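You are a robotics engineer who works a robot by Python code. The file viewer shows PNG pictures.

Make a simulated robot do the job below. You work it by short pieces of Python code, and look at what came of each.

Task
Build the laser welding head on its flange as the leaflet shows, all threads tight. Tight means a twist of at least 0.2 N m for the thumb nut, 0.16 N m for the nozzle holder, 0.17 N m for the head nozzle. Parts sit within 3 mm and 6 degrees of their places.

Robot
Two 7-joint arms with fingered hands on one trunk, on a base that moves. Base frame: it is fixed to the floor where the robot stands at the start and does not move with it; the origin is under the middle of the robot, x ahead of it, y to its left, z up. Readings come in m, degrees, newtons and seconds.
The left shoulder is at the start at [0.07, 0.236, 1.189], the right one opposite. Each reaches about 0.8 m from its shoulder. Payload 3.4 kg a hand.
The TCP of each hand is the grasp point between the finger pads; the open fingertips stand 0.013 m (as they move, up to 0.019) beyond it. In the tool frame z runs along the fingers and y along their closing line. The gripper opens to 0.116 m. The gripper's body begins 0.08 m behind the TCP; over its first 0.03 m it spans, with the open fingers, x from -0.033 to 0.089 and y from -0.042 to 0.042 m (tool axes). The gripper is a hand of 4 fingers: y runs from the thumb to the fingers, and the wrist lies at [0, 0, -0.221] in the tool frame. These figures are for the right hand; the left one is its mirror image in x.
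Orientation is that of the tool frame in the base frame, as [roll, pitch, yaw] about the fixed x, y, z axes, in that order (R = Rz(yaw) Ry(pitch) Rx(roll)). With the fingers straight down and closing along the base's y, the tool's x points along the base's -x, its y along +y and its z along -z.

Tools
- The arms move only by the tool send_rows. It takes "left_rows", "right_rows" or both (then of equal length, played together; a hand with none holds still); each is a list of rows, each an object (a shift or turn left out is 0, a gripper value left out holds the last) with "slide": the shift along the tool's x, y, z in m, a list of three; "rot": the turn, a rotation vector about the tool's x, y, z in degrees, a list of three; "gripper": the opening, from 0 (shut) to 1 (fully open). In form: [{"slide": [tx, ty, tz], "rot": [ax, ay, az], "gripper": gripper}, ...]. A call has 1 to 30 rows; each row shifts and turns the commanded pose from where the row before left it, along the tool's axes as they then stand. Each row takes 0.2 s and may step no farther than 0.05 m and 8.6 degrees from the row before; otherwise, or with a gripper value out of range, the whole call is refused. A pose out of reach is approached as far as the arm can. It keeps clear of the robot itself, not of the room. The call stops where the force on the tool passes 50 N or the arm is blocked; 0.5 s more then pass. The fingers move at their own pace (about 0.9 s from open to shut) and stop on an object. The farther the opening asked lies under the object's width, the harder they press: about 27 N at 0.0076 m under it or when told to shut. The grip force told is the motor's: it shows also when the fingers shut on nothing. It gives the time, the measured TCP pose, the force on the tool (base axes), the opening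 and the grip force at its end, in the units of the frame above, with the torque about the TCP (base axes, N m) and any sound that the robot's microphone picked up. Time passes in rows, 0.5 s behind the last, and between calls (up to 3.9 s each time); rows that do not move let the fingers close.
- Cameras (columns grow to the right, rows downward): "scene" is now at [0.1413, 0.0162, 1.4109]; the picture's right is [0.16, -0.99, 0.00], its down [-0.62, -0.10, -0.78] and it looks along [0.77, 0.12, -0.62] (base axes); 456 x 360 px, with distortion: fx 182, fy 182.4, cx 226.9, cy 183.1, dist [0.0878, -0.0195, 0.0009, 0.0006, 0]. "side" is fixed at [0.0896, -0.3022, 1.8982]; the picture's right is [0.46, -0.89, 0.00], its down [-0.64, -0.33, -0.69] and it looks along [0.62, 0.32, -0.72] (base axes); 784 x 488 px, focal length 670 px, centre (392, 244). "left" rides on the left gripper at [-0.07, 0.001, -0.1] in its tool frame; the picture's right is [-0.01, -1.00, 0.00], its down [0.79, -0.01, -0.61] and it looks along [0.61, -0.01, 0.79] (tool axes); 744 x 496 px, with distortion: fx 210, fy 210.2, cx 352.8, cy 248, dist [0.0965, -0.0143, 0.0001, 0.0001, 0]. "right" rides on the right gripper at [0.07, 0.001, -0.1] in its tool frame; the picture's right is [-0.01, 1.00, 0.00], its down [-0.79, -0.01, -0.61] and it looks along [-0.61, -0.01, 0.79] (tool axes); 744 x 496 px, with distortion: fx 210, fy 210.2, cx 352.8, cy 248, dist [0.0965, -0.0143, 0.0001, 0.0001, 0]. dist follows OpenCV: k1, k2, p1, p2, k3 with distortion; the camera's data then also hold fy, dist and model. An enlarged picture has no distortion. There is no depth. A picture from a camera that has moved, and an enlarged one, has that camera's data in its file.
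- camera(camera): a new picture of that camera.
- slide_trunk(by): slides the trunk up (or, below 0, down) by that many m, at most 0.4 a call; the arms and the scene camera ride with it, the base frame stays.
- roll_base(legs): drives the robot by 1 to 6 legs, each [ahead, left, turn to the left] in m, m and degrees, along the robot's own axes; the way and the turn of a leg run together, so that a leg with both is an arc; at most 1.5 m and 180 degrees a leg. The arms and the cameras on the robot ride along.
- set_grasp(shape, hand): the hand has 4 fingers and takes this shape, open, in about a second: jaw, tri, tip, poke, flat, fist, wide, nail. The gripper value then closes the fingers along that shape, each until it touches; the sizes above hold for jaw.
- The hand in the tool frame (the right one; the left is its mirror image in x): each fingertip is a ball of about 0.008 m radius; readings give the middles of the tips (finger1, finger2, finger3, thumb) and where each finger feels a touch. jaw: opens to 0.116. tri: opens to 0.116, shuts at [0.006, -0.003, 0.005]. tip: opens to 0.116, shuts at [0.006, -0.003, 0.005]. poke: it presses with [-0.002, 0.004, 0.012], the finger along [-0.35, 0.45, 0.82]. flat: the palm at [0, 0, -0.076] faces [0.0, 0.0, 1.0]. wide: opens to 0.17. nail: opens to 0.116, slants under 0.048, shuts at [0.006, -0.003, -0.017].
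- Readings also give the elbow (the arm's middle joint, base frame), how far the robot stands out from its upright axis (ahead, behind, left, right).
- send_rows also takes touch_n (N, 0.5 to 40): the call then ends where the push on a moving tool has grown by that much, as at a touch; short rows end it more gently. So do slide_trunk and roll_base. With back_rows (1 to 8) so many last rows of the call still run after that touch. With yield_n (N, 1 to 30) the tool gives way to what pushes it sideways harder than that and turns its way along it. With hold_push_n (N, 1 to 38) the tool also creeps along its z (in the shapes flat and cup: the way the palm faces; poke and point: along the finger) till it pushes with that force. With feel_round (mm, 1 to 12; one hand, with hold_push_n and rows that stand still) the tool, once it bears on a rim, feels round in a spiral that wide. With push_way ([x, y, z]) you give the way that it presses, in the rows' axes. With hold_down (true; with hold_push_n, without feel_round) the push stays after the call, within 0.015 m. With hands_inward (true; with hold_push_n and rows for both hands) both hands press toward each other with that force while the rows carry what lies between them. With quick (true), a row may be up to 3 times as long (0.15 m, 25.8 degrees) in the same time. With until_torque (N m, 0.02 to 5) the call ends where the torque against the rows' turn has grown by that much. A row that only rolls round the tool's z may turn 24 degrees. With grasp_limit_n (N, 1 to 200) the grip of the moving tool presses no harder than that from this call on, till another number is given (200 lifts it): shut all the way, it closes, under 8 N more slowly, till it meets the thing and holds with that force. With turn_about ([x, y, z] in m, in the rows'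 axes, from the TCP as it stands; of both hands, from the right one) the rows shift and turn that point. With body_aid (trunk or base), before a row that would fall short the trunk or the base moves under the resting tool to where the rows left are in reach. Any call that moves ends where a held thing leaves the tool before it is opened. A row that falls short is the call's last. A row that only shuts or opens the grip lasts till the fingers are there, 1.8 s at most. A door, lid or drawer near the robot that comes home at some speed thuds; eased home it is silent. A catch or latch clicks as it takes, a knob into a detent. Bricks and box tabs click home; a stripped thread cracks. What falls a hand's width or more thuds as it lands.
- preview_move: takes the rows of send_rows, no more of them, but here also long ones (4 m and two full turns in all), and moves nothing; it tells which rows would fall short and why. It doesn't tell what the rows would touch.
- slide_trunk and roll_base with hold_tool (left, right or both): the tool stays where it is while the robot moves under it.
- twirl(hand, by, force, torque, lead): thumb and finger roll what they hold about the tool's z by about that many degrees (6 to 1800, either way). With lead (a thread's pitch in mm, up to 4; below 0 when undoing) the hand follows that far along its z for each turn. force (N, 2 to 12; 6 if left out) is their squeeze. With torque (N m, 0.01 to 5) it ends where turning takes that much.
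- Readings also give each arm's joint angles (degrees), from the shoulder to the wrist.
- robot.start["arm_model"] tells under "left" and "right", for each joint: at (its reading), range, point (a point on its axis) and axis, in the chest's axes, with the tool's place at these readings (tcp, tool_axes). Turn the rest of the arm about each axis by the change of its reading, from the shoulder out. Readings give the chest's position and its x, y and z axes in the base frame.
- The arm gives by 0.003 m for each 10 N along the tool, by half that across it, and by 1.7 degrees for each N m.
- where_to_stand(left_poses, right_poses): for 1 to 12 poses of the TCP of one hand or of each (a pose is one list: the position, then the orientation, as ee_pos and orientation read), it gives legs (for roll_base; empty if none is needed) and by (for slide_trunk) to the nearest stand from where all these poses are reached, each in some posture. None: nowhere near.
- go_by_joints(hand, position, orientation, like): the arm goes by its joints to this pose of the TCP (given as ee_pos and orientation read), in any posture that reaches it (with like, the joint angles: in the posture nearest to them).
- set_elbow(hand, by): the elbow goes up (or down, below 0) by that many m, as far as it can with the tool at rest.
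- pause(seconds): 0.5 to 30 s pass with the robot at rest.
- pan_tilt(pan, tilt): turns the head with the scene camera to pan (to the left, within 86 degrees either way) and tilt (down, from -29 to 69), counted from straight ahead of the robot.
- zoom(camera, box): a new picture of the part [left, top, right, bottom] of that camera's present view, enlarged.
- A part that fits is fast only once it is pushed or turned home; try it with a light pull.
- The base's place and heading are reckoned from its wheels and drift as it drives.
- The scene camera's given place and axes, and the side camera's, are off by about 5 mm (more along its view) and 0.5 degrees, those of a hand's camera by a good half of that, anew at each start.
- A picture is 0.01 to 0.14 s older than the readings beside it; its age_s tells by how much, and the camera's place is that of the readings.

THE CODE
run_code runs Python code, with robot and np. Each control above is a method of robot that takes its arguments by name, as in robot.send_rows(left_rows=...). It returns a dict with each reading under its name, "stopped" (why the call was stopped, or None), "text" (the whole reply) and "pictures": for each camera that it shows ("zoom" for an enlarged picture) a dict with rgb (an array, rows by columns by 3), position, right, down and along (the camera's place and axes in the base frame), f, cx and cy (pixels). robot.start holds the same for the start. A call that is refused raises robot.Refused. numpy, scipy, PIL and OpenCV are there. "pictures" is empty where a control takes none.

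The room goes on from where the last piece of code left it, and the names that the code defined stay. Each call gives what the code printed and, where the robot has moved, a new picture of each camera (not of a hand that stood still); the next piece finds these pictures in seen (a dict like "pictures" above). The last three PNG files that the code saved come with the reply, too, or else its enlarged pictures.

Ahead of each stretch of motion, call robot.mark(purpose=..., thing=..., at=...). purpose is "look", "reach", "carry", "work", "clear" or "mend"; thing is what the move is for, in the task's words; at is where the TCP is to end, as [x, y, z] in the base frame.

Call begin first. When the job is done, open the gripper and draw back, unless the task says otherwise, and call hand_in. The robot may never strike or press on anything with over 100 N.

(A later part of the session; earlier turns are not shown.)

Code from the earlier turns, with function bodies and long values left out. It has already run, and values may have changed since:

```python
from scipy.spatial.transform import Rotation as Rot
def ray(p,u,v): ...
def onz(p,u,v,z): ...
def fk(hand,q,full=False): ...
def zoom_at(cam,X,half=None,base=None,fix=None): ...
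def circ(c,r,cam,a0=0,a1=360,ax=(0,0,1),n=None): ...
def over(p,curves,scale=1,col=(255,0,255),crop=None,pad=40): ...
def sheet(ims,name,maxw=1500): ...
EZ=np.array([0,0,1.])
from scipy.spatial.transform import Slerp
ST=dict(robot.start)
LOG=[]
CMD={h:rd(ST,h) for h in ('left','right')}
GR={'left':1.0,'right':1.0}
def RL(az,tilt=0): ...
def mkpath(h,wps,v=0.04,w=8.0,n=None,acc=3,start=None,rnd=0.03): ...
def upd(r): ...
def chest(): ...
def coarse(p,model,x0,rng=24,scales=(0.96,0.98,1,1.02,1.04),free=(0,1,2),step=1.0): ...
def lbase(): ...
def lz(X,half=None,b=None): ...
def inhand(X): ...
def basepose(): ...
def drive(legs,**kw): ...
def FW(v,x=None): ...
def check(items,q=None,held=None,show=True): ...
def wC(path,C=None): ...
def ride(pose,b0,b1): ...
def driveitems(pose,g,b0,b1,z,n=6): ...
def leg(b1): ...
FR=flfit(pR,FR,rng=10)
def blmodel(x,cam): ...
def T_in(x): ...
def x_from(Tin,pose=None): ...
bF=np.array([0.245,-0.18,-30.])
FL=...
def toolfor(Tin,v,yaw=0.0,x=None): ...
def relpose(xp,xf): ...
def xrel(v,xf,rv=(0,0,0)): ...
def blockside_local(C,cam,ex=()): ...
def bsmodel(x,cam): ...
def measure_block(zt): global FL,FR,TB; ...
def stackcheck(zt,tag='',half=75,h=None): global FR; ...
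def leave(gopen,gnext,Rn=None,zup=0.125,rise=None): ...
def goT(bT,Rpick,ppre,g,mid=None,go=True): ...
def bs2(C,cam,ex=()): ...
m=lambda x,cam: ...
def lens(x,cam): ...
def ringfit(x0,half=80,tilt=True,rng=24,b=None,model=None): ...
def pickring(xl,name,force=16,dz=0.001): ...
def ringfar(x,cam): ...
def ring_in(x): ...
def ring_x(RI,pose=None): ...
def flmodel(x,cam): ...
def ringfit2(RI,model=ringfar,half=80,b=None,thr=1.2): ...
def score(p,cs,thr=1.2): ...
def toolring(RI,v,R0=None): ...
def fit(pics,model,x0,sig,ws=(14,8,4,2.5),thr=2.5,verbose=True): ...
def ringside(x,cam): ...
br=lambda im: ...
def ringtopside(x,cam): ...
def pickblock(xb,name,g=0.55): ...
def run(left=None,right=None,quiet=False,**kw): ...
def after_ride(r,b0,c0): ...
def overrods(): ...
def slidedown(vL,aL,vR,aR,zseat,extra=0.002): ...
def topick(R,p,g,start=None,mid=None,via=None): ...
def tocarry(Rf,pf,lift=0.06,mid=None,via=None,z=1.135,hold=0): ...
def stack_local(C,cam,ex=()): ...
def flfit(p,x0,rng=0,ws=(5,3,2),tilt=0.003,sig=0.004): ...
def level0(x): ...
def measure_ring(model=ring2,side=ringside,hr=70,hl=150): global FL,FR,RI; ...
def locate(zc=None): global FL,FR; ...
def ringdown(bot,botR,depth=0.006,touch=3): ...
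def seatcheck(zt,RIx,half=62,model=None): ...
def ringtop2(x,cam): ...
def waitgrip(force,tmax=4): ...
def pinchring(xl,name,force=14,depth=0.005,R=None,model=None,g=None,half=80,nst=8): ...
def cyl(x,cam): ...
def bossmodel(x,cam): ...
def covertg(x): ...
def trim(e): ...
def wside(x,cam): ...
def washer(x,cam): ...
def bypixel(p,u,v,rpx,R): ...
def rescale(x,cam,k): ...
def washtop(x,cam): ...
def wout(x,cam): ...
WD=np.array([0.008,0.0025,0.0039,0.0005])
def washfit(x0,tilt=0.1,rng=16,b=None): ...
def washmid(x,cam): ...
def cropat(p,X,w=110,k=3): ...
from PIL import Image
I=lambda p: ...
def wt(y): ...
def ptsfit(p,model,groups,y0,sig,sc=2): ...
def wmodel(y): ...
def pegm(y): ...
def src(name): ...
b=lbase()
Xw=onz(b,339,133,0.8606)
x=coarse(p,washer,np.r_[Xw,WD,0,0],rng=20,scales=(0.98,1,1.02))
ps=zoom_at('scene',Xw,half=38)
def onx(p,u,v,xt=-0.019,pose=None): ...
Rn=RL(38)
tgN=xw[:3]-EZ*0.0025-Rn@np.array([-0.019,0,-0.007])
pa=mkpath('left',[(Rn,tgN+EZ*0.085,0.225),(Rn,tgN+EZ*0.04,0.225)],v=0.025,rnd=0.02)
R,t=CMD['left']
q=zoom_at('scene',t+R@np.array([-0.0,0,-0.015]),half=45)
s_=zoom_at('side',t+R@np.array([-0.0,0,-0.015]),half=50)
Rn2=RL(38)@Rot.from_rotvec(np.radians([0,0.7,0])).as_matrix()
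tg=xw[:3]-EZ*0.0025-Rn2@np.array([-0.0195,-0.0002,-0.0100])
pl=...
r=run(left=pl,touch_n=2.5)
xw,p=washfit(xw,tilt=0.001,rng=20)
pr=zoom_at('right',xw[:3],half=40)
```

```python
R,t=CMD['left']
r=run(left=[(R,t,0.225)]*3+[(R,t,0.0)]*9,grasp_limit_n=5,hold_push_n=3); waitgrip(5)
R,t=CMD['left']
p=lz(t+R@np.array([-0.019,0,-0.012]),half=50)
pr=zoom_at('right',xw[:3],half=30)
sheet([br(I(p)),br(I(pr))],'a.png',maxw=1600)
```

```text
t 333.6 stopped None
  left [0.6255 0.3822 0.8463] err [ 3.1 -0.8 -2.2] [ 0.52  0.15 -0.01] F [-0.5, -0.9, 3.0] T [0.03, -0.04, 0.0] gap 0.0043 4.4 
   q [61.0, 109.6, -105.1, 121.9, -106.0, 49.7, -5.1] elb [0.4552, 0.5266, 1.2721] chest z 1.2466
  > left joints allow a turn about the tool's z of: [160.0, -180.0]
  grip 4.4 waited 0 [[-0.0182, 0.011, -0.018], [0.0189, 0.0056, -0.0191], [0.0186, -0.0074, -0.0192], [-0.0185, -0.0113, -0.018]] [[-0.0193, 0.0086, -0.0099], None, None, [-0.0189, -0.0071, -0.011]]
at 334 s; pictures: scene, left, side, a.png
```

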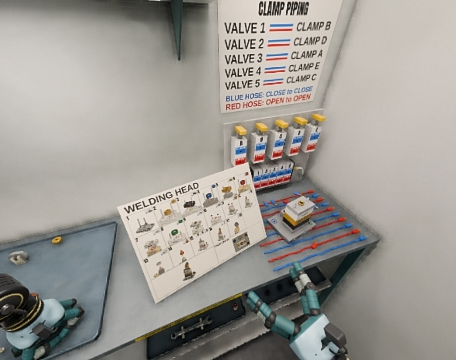

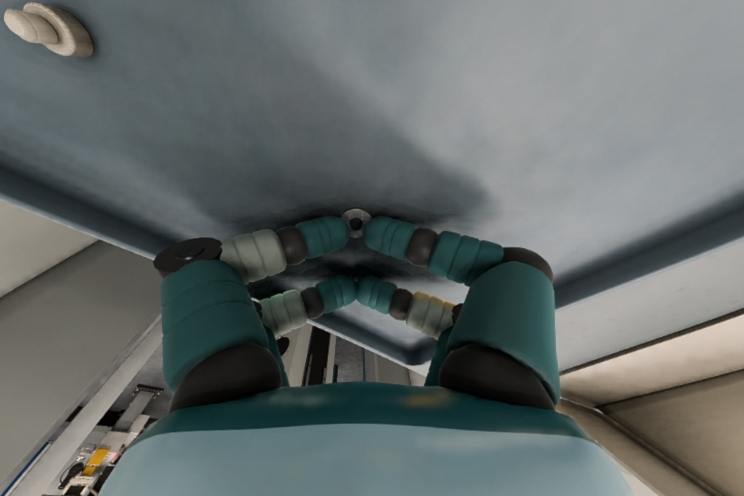

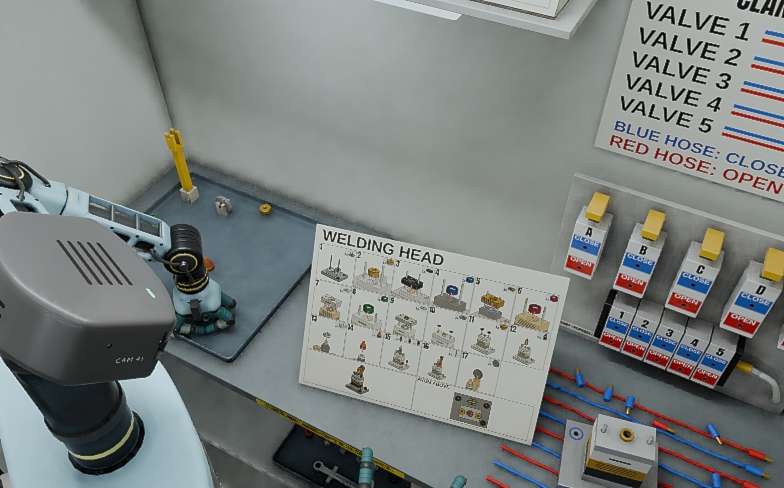

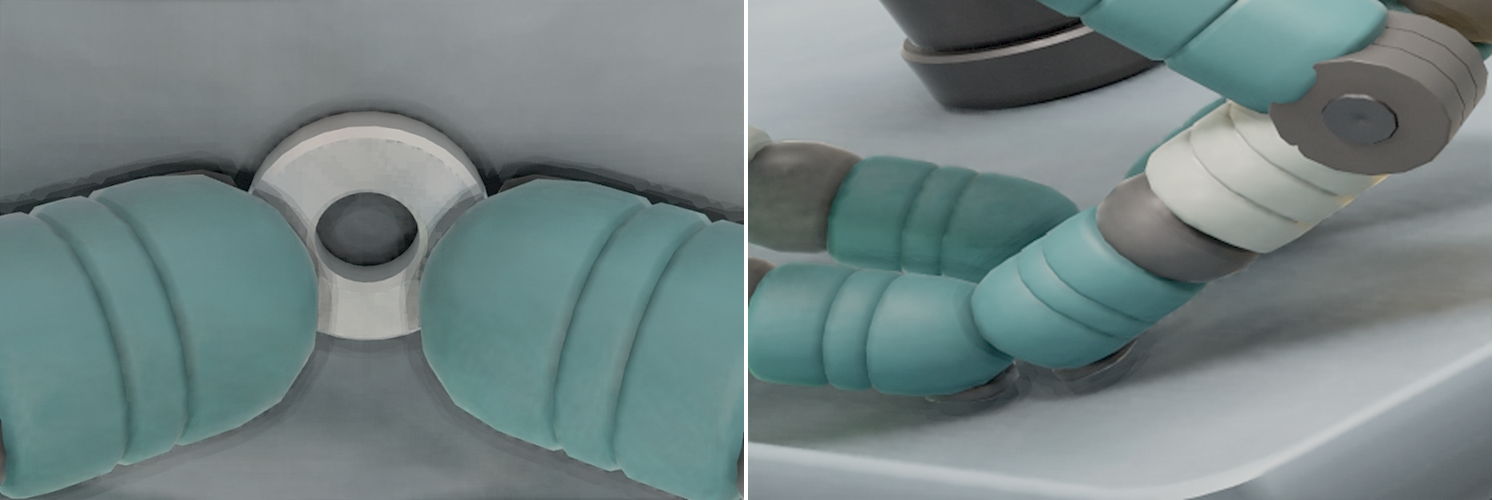

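```python
def washnail(x,cam):
    c=x[:3];R,h,ri,ch=x[3:7]; ax=np.array([x[7],x[8],1.])/np.linalg.norm([x[7],x[8],1.])
    return [circ(c,R-ch,cam,-60,60,ax),circ(c,R-ch,cam,160,200,ax),circ(c-ax*ch,R,cam,-60,60,ax),circ(c-ax*(h-ch),R,cam,-50,50,ax),circ(c-ax*ch,ri-ch,cam,-70,70,ax,n=20),circ(c-ax*(h-ch),ri-ch,cam,125,235,ax,n=16)]
def nailfit(x0,tilt=0.1,rng=12,b=None,half=50):
    p=lz(x0[:3],half=half,b=b); x=coarse(p,washnail,x0,rng=rng,scales=(0.98,0.99,1,1.01,1.02))
    x=fit([p],washnail,x,[.004,.004,.004,0,0,0,0,tilt,tilt],ws=(3,2.5,2),thr=1.5); print('  washer tilt',np.degrees(x[7:]),'in hand',inhand(x[:3])*1000); return x,p
xa,pa_=nailfit(xw); RI=ring_in(xa)
R,t=CMD['left']
robot.mark(purpose='carry',thing='first washer (step 10)',at=[0.665,-0.43,0.975])
r=run(left=[(R,t+EZ*z,0.0) for z in (0.002,0.006,0.012,0.019,0.024)]); print(r['left_fingertips'],r.get('left_touch'))
xb,p=nailfit(ring_x(RI))
pr=zoom_at('right',xb[:3],half=30)
sheet([br(over(pa_,washnail(xa,pa_))),br(over(p,washnail(xb,p))),br(I(pr))],'a.png',maxw=1600)
```

```text
fit: inl 66/98 med 0.40 px
  washer tilt [-1.3531 -0.1738] in hand [-20.6279   0.3726 -14.0377]
t 335.0 stopped None
  left [0.6241 0.3821 0.8696] err [ 1.7 -0.9 -2.9] [ 0.46  0.23 -0.01] F [-0.3, -0.7, 0.1] T [-0.01, 0.01, -0.02] gap 0.004 4.7 
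   q [61.3, 113.1, -101.7, 124.8, -103.6, 53.1, -6.8] elb [0.4408, 0.5306, 1.2779] chest z 1.2466
  > left joints allow a turn about the tool's z of: [160.0, -180.0]
[[-0.0185, 0.0109, -0.0172], [0.0189, 0.0056, -0.0191], [0.0186, -0.0074, -0.0192], [-0.0197, -0.011, -0.0175]] [[-0.0197, 0.0082, -0.0082], None, None, [-0.0179, -0.008, -0.0093]]
  fit: inl 67/98 med 0.17 px
  washer tilt [0.3946 0.3802] in hand [-19.6506   0.1339 -11.8865]
at 335 s; pictures: scene, left, side, a.png
```

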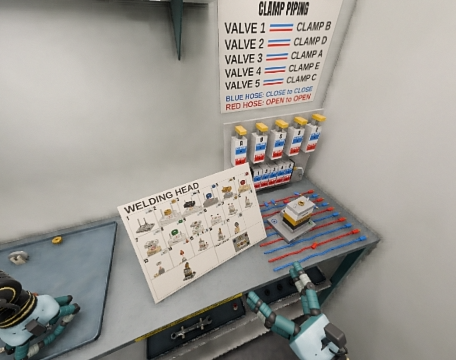

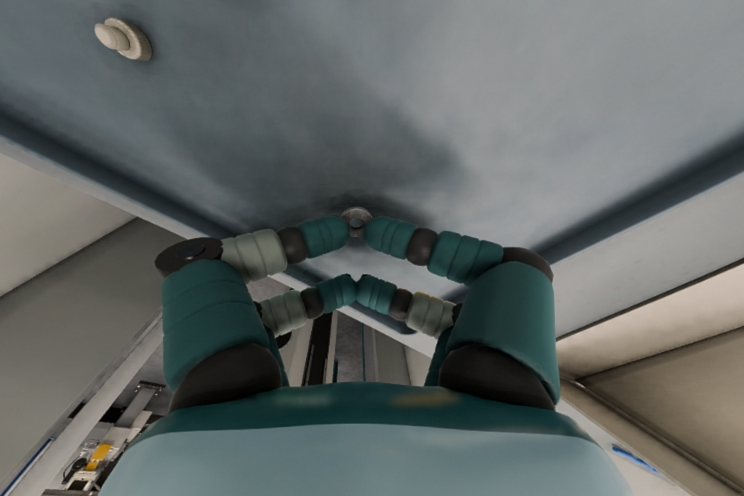

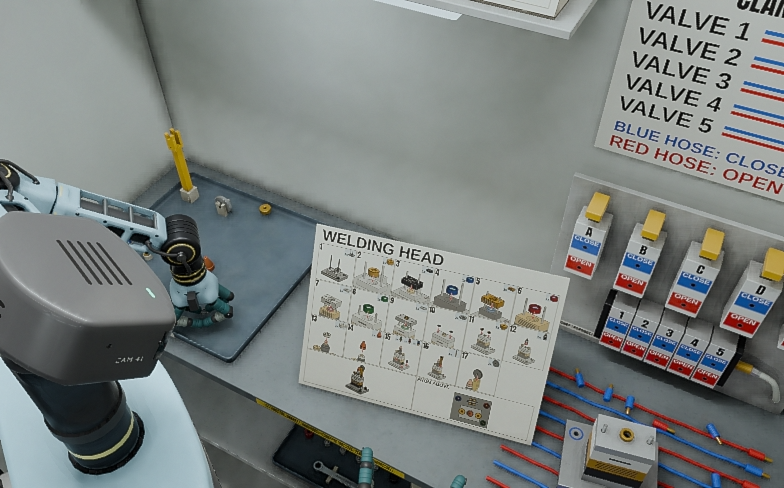

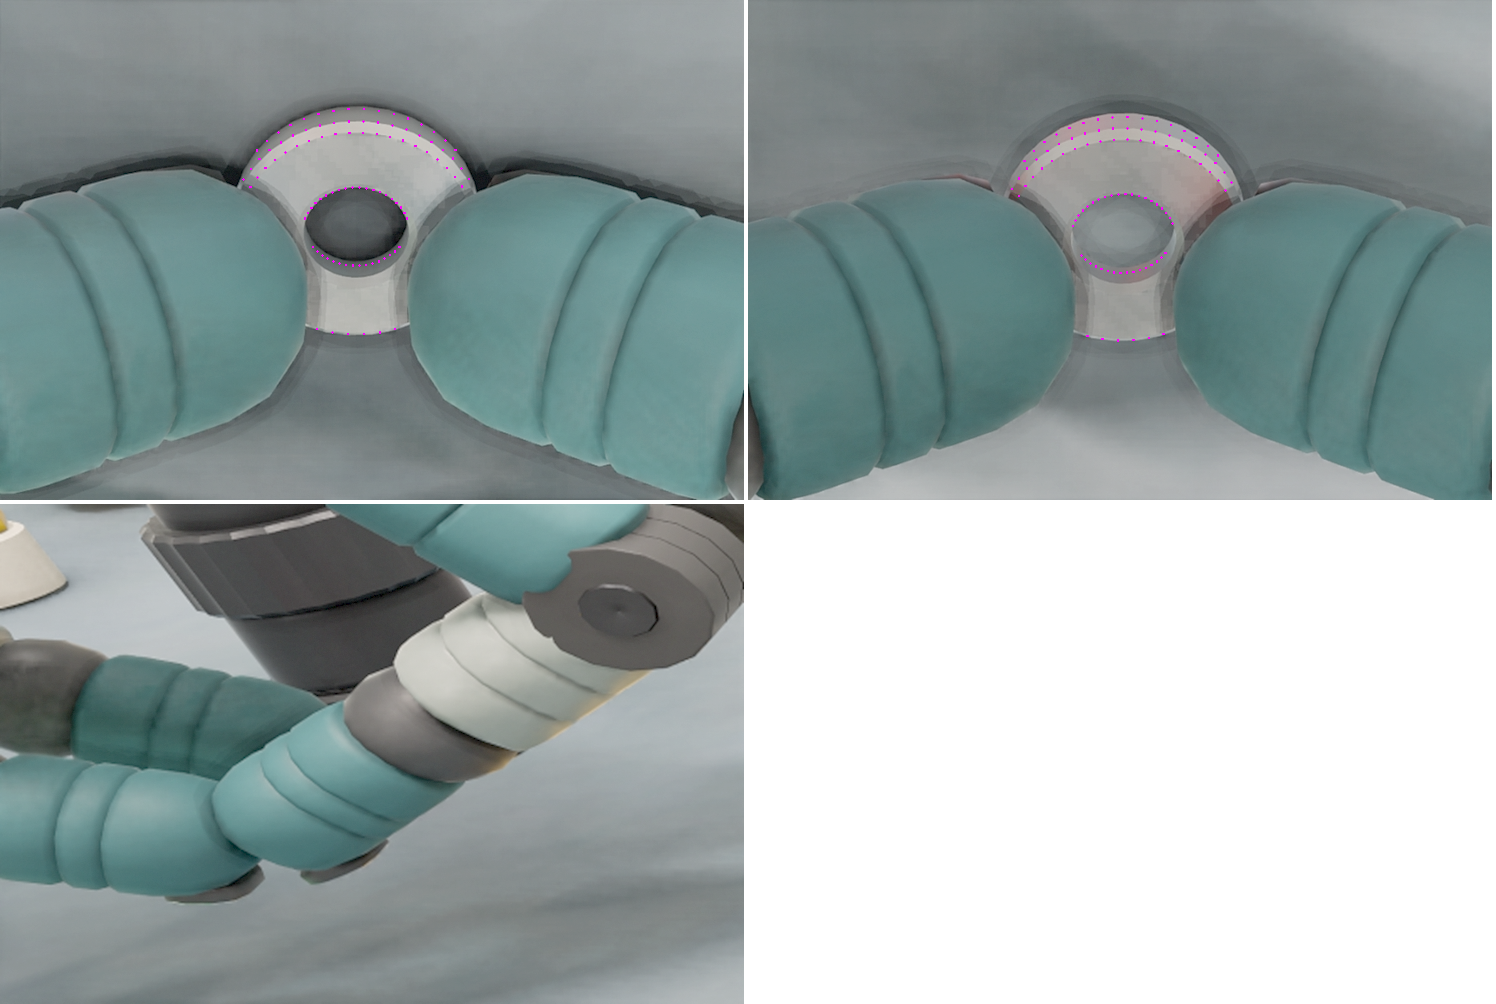

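```python
RI=ring_in(xb)
BOX=[355-40,228-27,355+40,228+27]
def fixedzoom(box=None): return robot.zoom(camera='left',box=[float(a) for a in (box or BOX)])['pictures']['zoom']['rgb']
import cv2
def shift_of(a,b,roi,m=25):
    x0,y0,x1,y1=roi; g=lambda im:cv2.Laplacian(cv2.GaussianBlur(im.astype(np.float32).mean(2),(0,0),1.5),cv2.CV_32F)
    A=np.abs(g(a))[y0:y1,x0:x1]; B=np.abs(g(b))[y0-m:y1+m,x0-m:x1+m]
    c=cv2.matchTemplate(B,A,cv2.TM_CCOEFF_NORMED); j,i=np.unravel_index(c.argmax(),c.shape); return i-m,j-m,round(float(c.max()),2)
z0=fixedzoom()
R,t=CMD['left']
pa=mkpath('left',[(R,t+np.array([0.002,-0.012,0.05]))],v=0.01,acc=3)
r=run(left=pa); print(r['left_fingertips'],r.get('left_touch'))
z1=fixedzoom(); xc,p=nailfit(ring_x(RI))
print('washer',shift_of(z0,z1,(290,50,470,230)),'left tip',shift_of(z0,z1,(120,120,300,420)),'right tip',shift_of(z0,z1,(450,150,640,420)))
sheet([br(Image.fromarray(z0)),br(Image.fromarray(z1))],'a.png',maxw=1600)
```

```text
t 337.2 stopped None
  left [0.626  0.3701 0.9195] err [ 1.6 -0.9 -3. ] [ 0.46  0.23 -0.01] F [-0.1, 0.4, -0.1] T [0.0, 0.04, -0.02] gap 0.004 5.3 
   q [62.8, 118.0, -93.5, 130.3, -98.2, 61.4, -7.9] elb [0.4212, 0.5312, 1.295] chest z 1.2466
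  > left joints allow a turn about the tool's z of: [160.0, -180.0]
[[-0.0185, 0.0109, -0.0172], [0.0189, 0.0056, -0.0191], [0.0186, -0.0074, -0.0192], [-0.0197, -0.011, -0.0175]] [[-0.0213, 0.0078, -0.0093], None, None, [-0.0177, -0.0077, -0.009]]
  fit: inl 64/98 med 0.22 px
  washer tilt [ 0.1582 -0.0427] in hand [-19.6229   0.096  -11.7225]
washer (np.int64(1), np.int64(-1), 0.56) left tip (np.int64(1), np.int64(0), 0.64) right tip (np.int64(0), np.int64(0), 0.57)
at 337 s; pictures: scene, left, side, a.png
```

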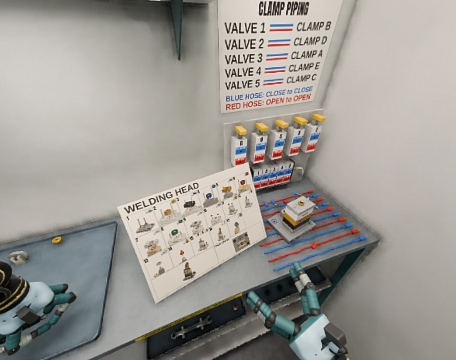

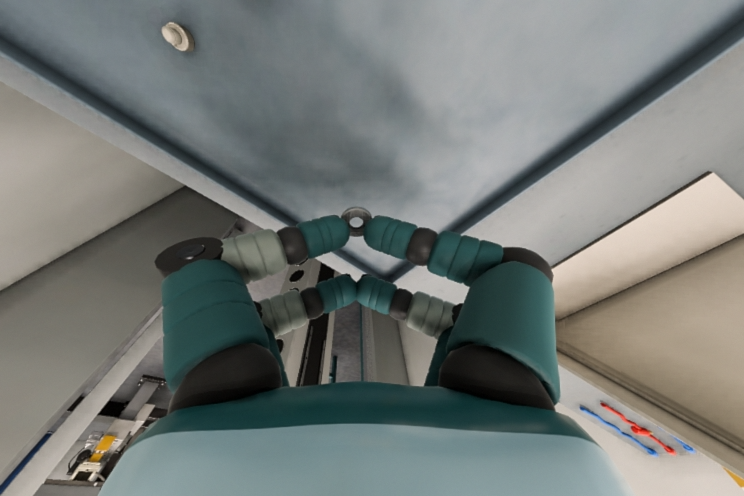

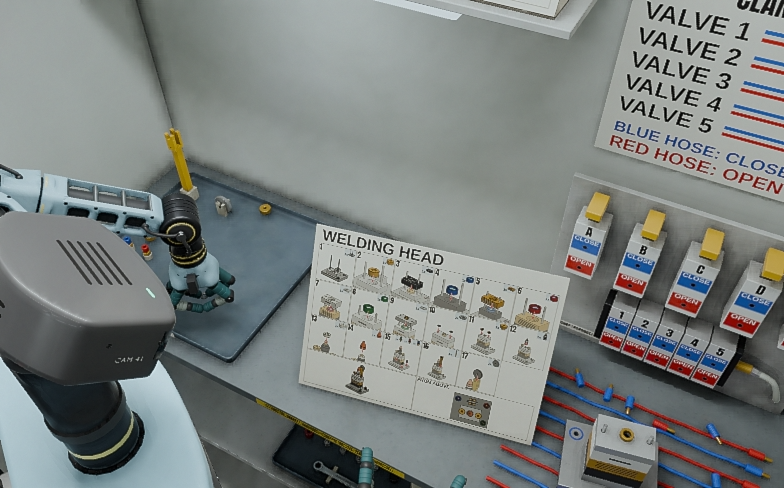

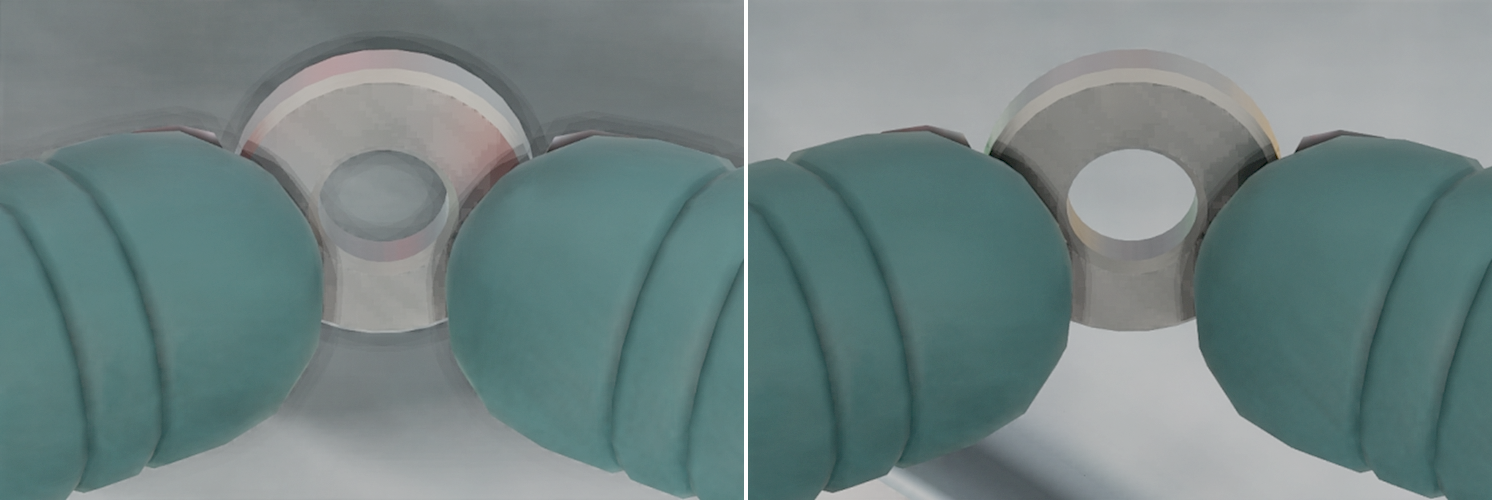

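```python
RI=ring_in(xc); Rw=RL(40)
pf=FW([0,-0.033,0.111+0.05])-Rw@RI[1]+np.array([-0.005,0.005,0]); print(pf)
def carrypath(Rf,pf,wps,v=0.025,acc=4,w=6.0):
    Re,pe=ride((Rf,np.array(pf)),bF,basepose()); R0_,p0=CMD['left']; sl=Slerp([0,1],Rot.from_matrix([R0_,Re]))
    P=[p0]+[np.array(a) for a in wps]+[pe]; d=np.r_[0,np.cumsum([np.linalg.norm(a-b) for a,b in zip(P[1:],P[:-1])])]; d/=d[-1]
    return mkpath('left',[(sl(s).as_matrix(),a) for s,a in zip(d[1:],P[1:])],v=v,acc=acc,rnd=0.05,w=w)
pc=carrypath(Rw,pf,[[0.615,0.30,1.01],[0.605,0.17,1.06]])
q=check([(a,b_,1.0,c) for a,b_,_,c in wC(pc)]); q=check(driveitems(pc[-1][:2],1.0,basepose(),bF,1.25),q); print(pc[-1][1])
```

```text
[ 0.6672 -0.4283  1.0399]
n 27 ik err 0.0 dq 6 qmin [ 63.  11. -92.  79. -98.  62.  -8.] qmax [ 83. 119. -68. 142. -85. 101.  51.] end [ 83.  11. -79.  79. -98.  98.  46.] 
   {'hand-leaflet': (0.025, 9)}
n 6 ik err 0.0 dq 1 qmin [ 83.  11. -79.  78. -99.  98.  46.] qmax [ 83.  11. -79.  78. -99.  98.  46.] end [ 83.  11. -79.  78. -99.  98.  46.] 
   {'hand-stack': (0.023, 3)}
[ 0.6139 -0.1484  1.0399]
at 337 s; pictures: none, as the robot has not moved
```

```python
robot.mark(purpose='carry',thing='first washer (step 10)',at=[0.672,-0.433,0.985])
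R,t=CMD['left']
r=run(left=mkpath('left',[(RL(38.5),np.array([0.612,0.305,1.02]))],v=0.022,acc=3),quiet=True)
z2=fixedzoom(); s=shift_of(z1,z2,(290,50,470,230)); print('slip',s,r.get('left_touch'))
ims=[br(Image.fromarray(z2))]
if not r['stopped'] and abs(s[0])<=4 and abs(s[1])<=4:
    pc=carrypath(Rw,pf+EZ*0.005,[[0.60,0.21,1.075],[0.60,0.05,1.07]],v=0.025)
    q=check([(a,b_,1.0,c) for a,b_,_,c in wC(pc)])
    r=run(left=pc,quiet=True); z3=fixedzoom(); s=shift_of(z1,z3,(290,50,470,230)); print('slip',s,r.get('left_touch')); ims.append(br(Image.fromarray(z3)))
    if not r['stopped'] and abs(s[0])<=8 and abs(s[1])<=8:
        r=drive([leg(bF)]); z4=fixedzoom(); print('slip',shift_of(z1,z4,(290,50,470,230)),r.get('left_touch'))
        pR,pL,b=locate(); ims=[br(Image.fromarray(z4)),over(pL,flmodel(FL,pL)),over(pR,flmodel(FR,pR))]
sheet(ims,'a.png',maxw=1600)
```

```text
slip (np.int64(2), np.int64(-9), 0.49) [[-0.0224, 0.0062, -0.0093], None, None, [-0.0222, -0.0076, -0.0087]]
at 339 s; pictures: scene, left, side, a.png
```

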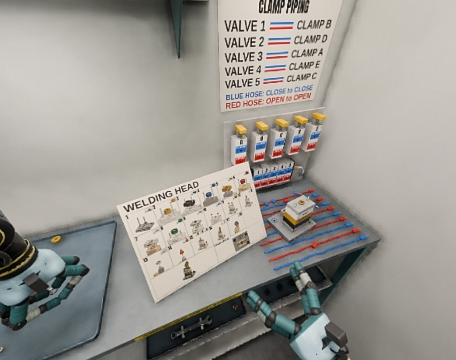

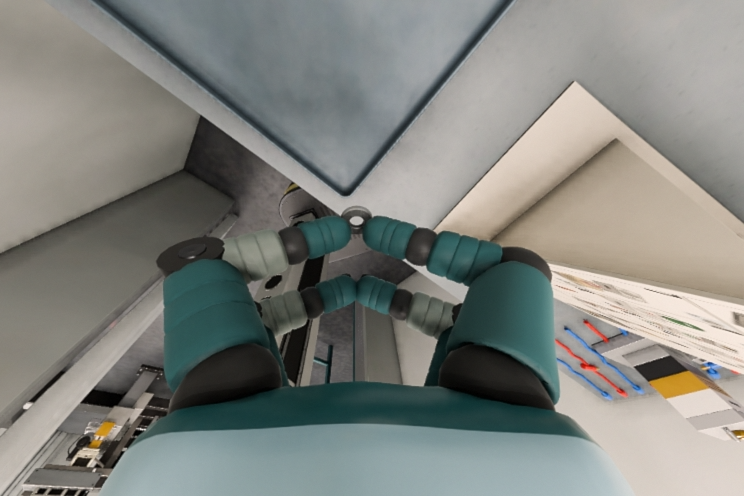

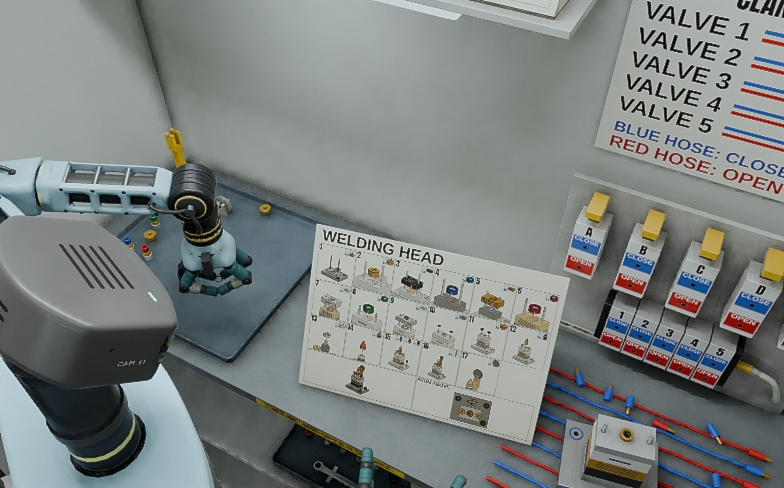

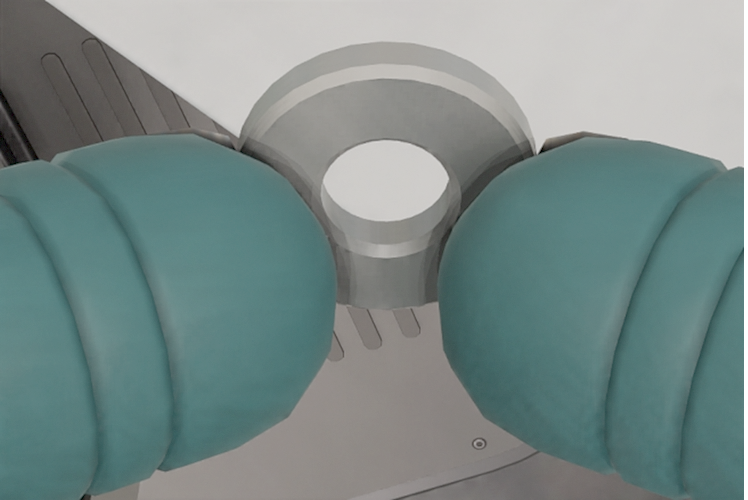

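```python
x=ring_x(RI); R,t=CMD['left']
best=None
for tl in (0,6,12,18):
    RI2=(Rot.from_rotvec(np.radians([0,-tl,0])).apply(RI[0]),RI[1],RI[2])
    xd,p=nailfit(ring_x(RI2),tilt=0.15,rng=20); sc=score(p,washnail(xd,p)); print(tl,sc,R.T@np.r_[xd[7:],1])
    if best is None or sc>best[0]: best=(sc,xd,p)
_,xd,p=best
print(ST['left_fingertips'],ST['left_gripper_force'])
q=zoom_at('scene',xd[:3],half=25); pr=zoom_at('right',xd[:3],half=30); s_=zoom_at('side',xd[:3],half=30)
sheet([br(over(p,washnail(xd,p))),br(I(q)),br(I(pr)),br(I(s_))],'a.png',maxw=1600)
```

```text
fit: inl 41/98 med 0.16 px
  washer tilt [-1.6844 -0.8691] in hand [-21.2464   0.0186 -12.0076]
0 0.3979591836734694 [ 0.0325  0.0064 -1.    ]
  fit: inl 63/98 med 0.13 px
  washer tilt [-5.8102 -4.1722] in hand [-19.7559  -0.0403 -10.6907]
6 0.6326530612244898 [ 0.1247  0.0061 -1.    ]
  fit: inl 63/98 med 0.15 px
  washer tilt [-6.8844 -5.2829] in hand [-19.3638  -0.0533  -9.6971]
12 0.6632653061224489 [ 0.1514  0.0026 -1.    ]
  fit: inl 40/98 med 0.13 px
  washer tilt [-10.2356  -7.9867] in hand [-16.8878  -0.1514  -6.1214]
18 0.41836734693877553 [ 0.2266  0.0021 -1.    ]
[[-0.0191, 0.0096, -0.0175], [0.0189, 0.0056, -0.0191], [0.0186, -0.0074, -0.0192], [-0.0191, -0.0099, -0.0178]] 4.9
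at 339 s; pictures: a.png
```

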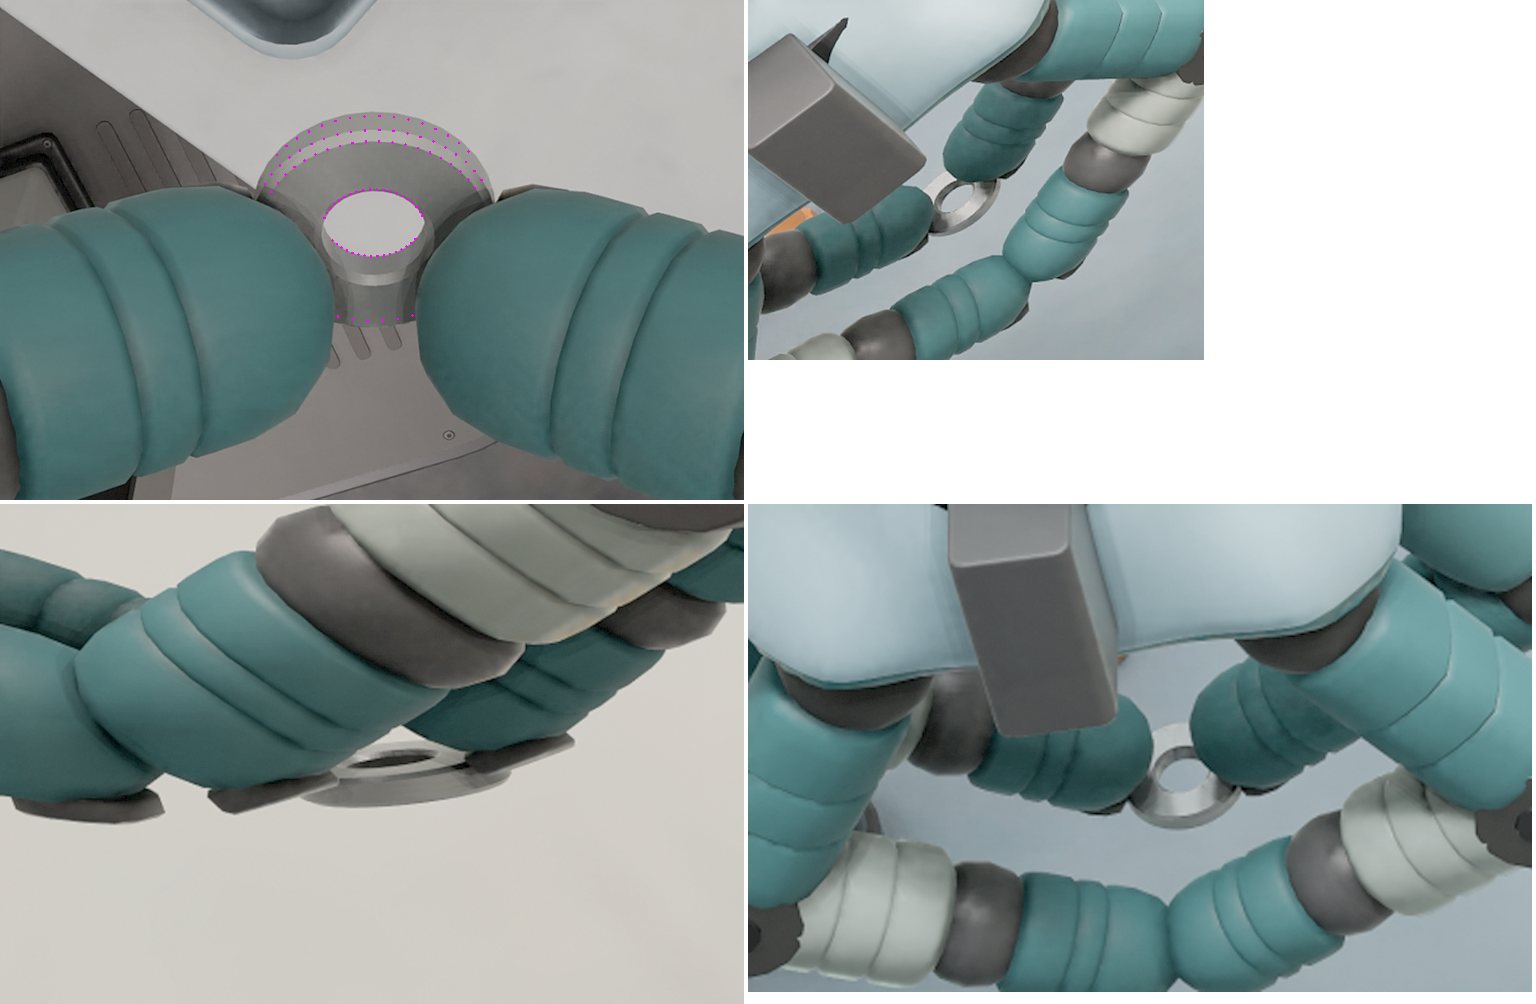

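```python
for n in ('fk','ik','simik','chest','chestat','trunk','after_ride','ride','handpts'): src(n)
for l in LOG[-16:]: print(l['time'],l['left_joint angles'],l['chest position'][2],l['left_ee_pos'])
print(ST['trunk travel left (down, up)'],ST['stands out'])
```

```text
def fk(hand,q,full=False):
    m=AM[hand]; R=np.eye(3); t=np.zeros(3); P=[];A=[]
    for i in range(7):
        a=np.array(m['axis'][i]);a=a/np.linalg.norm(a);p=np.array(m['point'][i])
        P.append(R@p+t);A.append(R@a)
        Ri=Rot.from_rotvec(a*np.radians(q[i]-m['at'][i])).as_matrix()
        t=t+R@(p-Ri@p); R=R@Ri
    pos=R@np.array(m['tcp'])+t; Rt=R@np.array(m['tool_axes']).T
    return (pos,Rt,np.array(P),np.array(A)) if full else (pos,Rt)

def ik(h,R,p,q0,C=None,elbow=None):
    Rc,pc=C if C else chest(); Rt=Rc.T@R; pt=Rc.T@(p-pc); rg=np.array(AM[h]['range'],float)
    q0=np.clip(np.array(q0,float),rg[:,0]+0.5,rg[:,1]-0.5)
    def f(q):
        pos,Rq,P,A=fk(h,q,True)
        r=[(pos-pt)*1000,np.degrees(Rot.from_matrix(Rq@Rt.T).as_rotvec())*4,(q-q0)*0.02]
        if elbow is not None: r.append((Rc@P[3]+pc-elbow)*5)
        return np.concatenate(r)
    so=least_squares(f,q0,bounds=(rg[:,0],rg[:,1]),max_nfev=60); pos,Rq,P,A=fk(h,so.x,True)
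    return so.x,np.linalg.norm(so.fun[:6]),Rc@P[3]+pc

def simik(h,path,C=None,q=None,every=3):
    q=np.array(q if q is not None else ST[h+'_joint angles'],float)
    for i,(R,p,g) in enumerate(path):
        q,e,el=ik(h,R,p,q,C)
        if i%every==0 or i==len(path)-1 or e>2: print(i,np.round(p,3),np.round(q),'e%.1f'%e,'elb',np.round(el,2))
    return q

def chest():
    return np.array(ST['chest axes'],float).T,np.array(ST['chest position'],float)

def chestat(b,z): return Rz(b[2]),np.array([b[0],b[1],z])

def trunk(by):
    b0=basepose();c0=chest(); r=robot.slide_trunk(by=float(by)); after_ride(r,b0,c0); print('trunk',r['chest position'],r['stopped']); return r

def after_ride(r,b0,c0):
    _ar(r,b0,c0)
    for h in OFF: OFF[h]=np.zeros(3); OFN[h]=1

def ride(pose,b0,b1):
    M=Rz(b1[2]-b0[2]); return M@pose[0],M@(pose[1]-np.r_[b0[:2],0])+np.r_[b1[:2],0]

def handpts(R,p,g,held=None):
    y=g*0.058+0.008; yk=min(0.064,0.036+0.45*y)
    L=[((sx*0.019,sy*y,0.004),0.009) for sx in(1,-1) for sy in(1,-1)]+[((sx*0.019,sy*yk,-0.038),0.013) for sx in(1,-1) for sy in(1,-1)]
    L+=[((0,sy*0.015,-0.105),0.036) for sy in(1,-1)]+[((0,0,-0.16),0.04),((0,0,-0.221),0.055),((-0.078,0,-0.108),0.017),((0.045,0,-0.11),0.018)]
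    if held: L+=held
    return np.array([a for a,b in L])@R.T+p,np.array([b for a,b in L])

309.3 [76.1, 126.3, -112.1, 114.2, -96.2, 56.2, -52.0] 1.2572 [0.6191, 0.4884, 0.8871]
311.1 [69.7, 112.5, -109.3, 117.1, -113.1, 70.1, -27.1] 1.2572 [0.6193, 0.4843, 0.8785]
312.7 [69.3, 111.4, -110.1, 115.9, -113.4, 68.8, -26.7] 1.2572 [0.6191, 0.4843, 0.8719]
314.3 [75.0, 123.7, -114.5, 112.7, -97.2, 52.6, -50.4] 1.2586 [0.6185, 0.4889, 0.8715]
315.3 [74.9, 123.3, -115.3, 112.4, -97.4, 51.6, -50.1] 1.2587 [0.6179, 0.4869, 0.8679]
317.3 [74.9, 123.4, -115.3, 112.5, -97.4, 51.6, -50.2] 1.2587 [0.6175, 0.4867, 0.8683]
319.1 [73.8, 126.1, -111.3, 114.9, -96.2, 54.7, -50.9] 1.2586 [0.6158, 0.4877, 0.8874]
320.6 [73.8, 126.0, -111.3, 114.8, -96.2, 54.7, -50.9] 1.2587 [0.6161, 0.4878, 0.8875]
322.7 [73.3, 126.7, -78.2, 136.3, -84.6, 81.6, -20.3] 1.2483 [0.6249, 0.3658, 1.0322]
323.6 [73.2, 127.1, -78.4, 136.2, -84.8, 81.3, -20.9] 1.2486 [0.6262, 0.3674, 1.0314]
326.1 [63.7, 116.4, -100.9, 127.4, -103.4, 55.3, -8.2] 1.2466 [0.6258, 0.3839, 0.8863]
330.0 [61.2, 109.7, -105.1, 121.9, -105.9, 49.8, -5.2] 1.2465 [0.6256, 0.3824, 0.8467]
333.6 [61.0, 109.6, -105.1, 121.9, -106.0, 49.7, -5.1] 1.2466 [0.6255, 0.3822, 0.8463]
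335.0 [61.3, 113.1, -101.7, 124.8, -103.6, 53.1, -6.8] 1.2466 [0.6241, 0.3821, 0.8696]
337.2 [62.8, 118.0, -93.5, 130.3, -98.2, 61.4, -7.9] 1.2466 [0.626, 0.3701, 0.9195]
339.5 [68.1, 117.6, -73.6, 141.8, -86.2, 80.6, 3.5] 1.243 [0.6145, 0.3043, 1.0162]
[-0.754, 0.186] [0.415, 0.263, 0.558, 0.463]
at 339 s; pictures: none, as the robot has not moved
```

```python
def jdv(q,qd,pt):
    h=0.02
    def P(qq):
        pos,Rt=fk('left',qq); return pos+Rt@pt
    a=(P(q+qd*h)-2*P(q)+P(q-qd*h))/h**2; return fk('left',q)[1].T@a
def swing(qs,pt=np.array([-0.019,0,-0.01]),dt=0.2):
    qs=np.array(qs,float); s=np.zeros(3)
    for a,b in zip(qs[:-1],qs[1:]): s-=jdv((a+b)/2,(b-a)/dt,pt)*dt
    return s*1000
Q={round(l['time'],1):np.array(l['left_joint angles']) for l in LOG[-20:]}
def prof(q0,q1,s): s=np.r_[0,s]/s[-1]; return [q0+(q1-q0)*a for a in s]
def trap(N,a=3):
    tt=np.linspace(0,N,N*20+1); vel=np.minimum(1,np.minimum(tt,N-tt)/min(a,N/2)+0.12); sN=np.cumsum(vel); return sN[20::20]
print('3N lift',swing(prof(Q[317.3],Q[319.1],np.array([0.5,2,4.5,8,13,18,20]))))
print('nail 24',swing(prof(Q[333.6],Q[335.0],np.array([2,6,12,19,24.]))))
print('nail 50',swing(prof(Q[335.0],Q[337.2],trap(9))))
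print('nail 120',swing(prof(Q[337.2],Q[339.5],trap(9))))
print('lost',swing(prof(Q[320.6],Q[322.7],np.array([1,3,6,9,12,15,18,21.]))))
print('rot20',swing(prof(Q[309.3],Q[311.1],(1-np.cos(np.pi*np.arange(1,8)/7)))))
```

```text
3N lift [-0.5914 -0.6639  0.6282]
nail 24 [-1.3163 -1.4419  0.1199]
nail 50 [-3.5051 -6.066  -0.0102]
nail 120 [ -6.431  -47.9447  -5.0237]
lost [-60.9012 -92.2463 -10.7392]
rot20 [19.8595  4.1343 18.0871]
at 339 s; pictures: none, as the robot has not moved
```

```python
RI=ring_in(xd); print(RI)
Rp=RL(20); PEG=np.array([0.6355,0.4975,0.8585])
tgp=PEG+EZ*0.012-Rp@RI[1]
robot.mark(purpose='mend',thing='first washer (step 10)',at=[float(a) for a in tgp])
R,t=CMD['left']
pa=mkpath('left',[(RL(33),np.array([0.62,0.36,0.905])),(RL(24),np.array([0.619,0.445,0.874])),(Rp,tgp+EZ*0.012)],v=0.0065,acc=4,rnd=0.03); print(len(pa))
r=run(left=pa[:30],quiet=True); z3=fixedzoom(); print(shift_of(z2,z3,(290,40,470,230)),r.get('left_touch'),r['chest position'])
ims=[br(Image.fromarray(z3))]
if not r['stopped']:
    r=run(left=pa[30:]); z4=fixedzoom(); print(shift_of(z2,z4,(290,40,470,230)),r.get('left_touch')); ims.append(br(Image.fromarray(z4)))
sheet(ims,'a.png',maxw=1600)
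```

```text
(array([ 0.1497,  0.0026, -0.9887]), array([-0.0194, -0.0001, -0.0097]), array([0.008 , 0.0025, 0.0039, 0.0005]))
45
(np.int64(-8), np.int64(0), 0.49) [[-0.0233, 0.0075, -0.0091], None, None, [-0.0232, -0.0072, -0.0101]] [0.1962, 0.0982, 1.245]
t 349.3 stopped None
  left [0.6193 0.4907 0.8689] err [ 2.  -0.2 -3.9] [ 0.12  0.26 -0.2 ] F [0.6, -0.3, -1.6] T [0.02, 0.0, -0.02] gap 0.0027 4.8 
   q [56.9, 122.1, -102.7, 113.4, -89.0, 45.9, -51.3] elb [0.4041, 0.5324, 1.3044] chest z 1.2415
  > left joints allow a turn about the tool's z of: [120.0, -220.0]
(np.int64(0), np.int64(-2), 0.32) [[-0.0227, 0.0068, -0.0088], None, None, [-0.0222, -0.0072, -0.0094]]
at 349 s; pictures: scene, left, side, a.png
```

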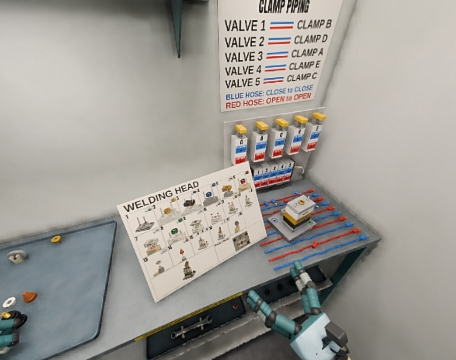

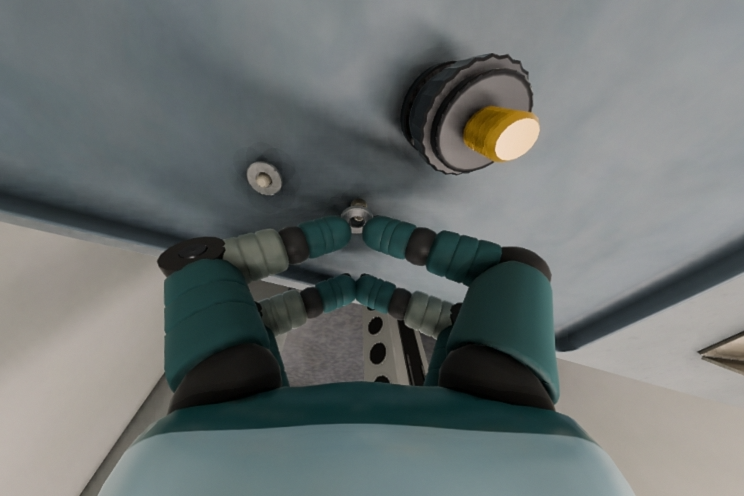

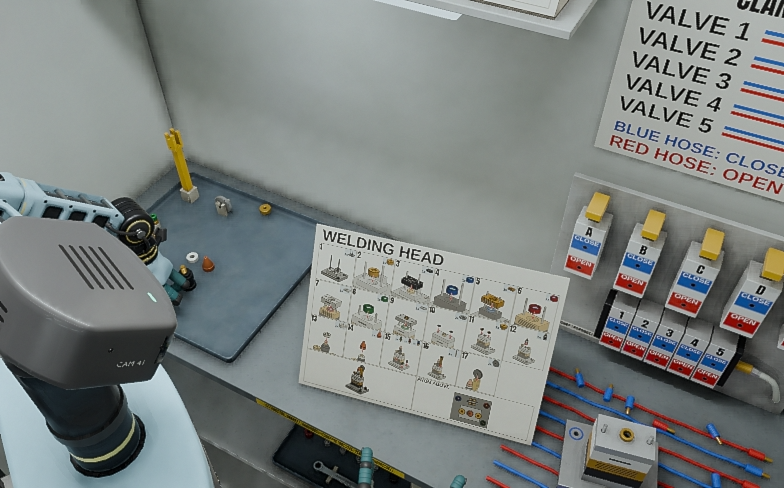

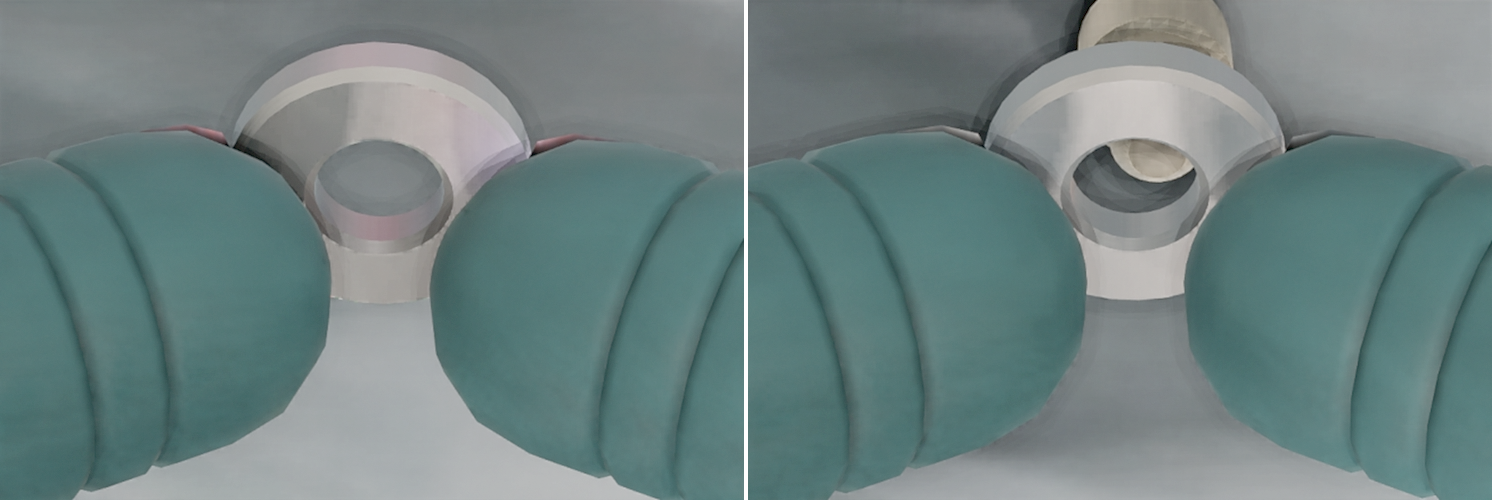

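```python
R,t=CMD['left']; best=None
for tl in (0,4,8):
    RI2=(Rot.from_rotvec(np.radians([0,-tl,0])).apply(RI[0]),RI[1],RI[2])
    xd,p=nailfit(ring_x(RI2),tilt=0.15,rng=20); sc=score(p,washnail(xd,p)); print(tl,sc,R.T@np.r_[xd[7:],1])
    if best is None or sc>best[0]: best=(sc,xd,p)
_,xd,p=best
def pegmodel(y,cam):
    c=y[:3]; return [circ(c,0.0048,cam,-85,85),circ(c+EZ*0.0056,0.0048,cam,-55,55)]
yp3=coarse(p,pegmodel,PEG,rng=25,scales=(1,),free=(0,1)); yp3=fit([p],pegmodel,yp3,[.003,.003,.0005],ws=(4,3,2)); print(yp3,(xd[:3]-yp3)*1000, R.T@(xd[:3]-yp3)*1000)
sheet([br(over(p,washnail(xd,p)+pegmodel(yp3,p)+[circ(yp3+EZ*0.011,0.0028,p),circ(yp3+EZ*0.0135,0.0017,p)],scale=2))],'a.png',maxw=1600)
```

```text
fit: inl 63/98 med 0.15 px
  washer tilt [-9.6977 -3.1977] in hand [-19.7066  -0.0768 -10.2295]
0 0.6224489795918368 [ 0.1781  0.0054 -1.    ]
  fit: inl 64/98 med 0.21 px
  washer tilt [-11.5162  -4.0356] in hand [-19.2183  -0.0961  -8.9604]
4 0.6428571428571429 [ 0.213   0.0026 -1.    ]
  fit: inl 58/98 med 0.42 px
  washer tilt [-13.2311  -2.3214] in hand [-20.0402  -0.2633 -10.4446]
8 0.5714285714285714 [ 0.2309  0.0409 -1.    ]
  fit: inl 18/46 med 0.30 px
[0.6353 0.4959 0.8584] [ 0.0737  1.5596 23.3486] [ -0.6027   1.4403 -23.3486]
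at 349 s; pictures: a.png
```

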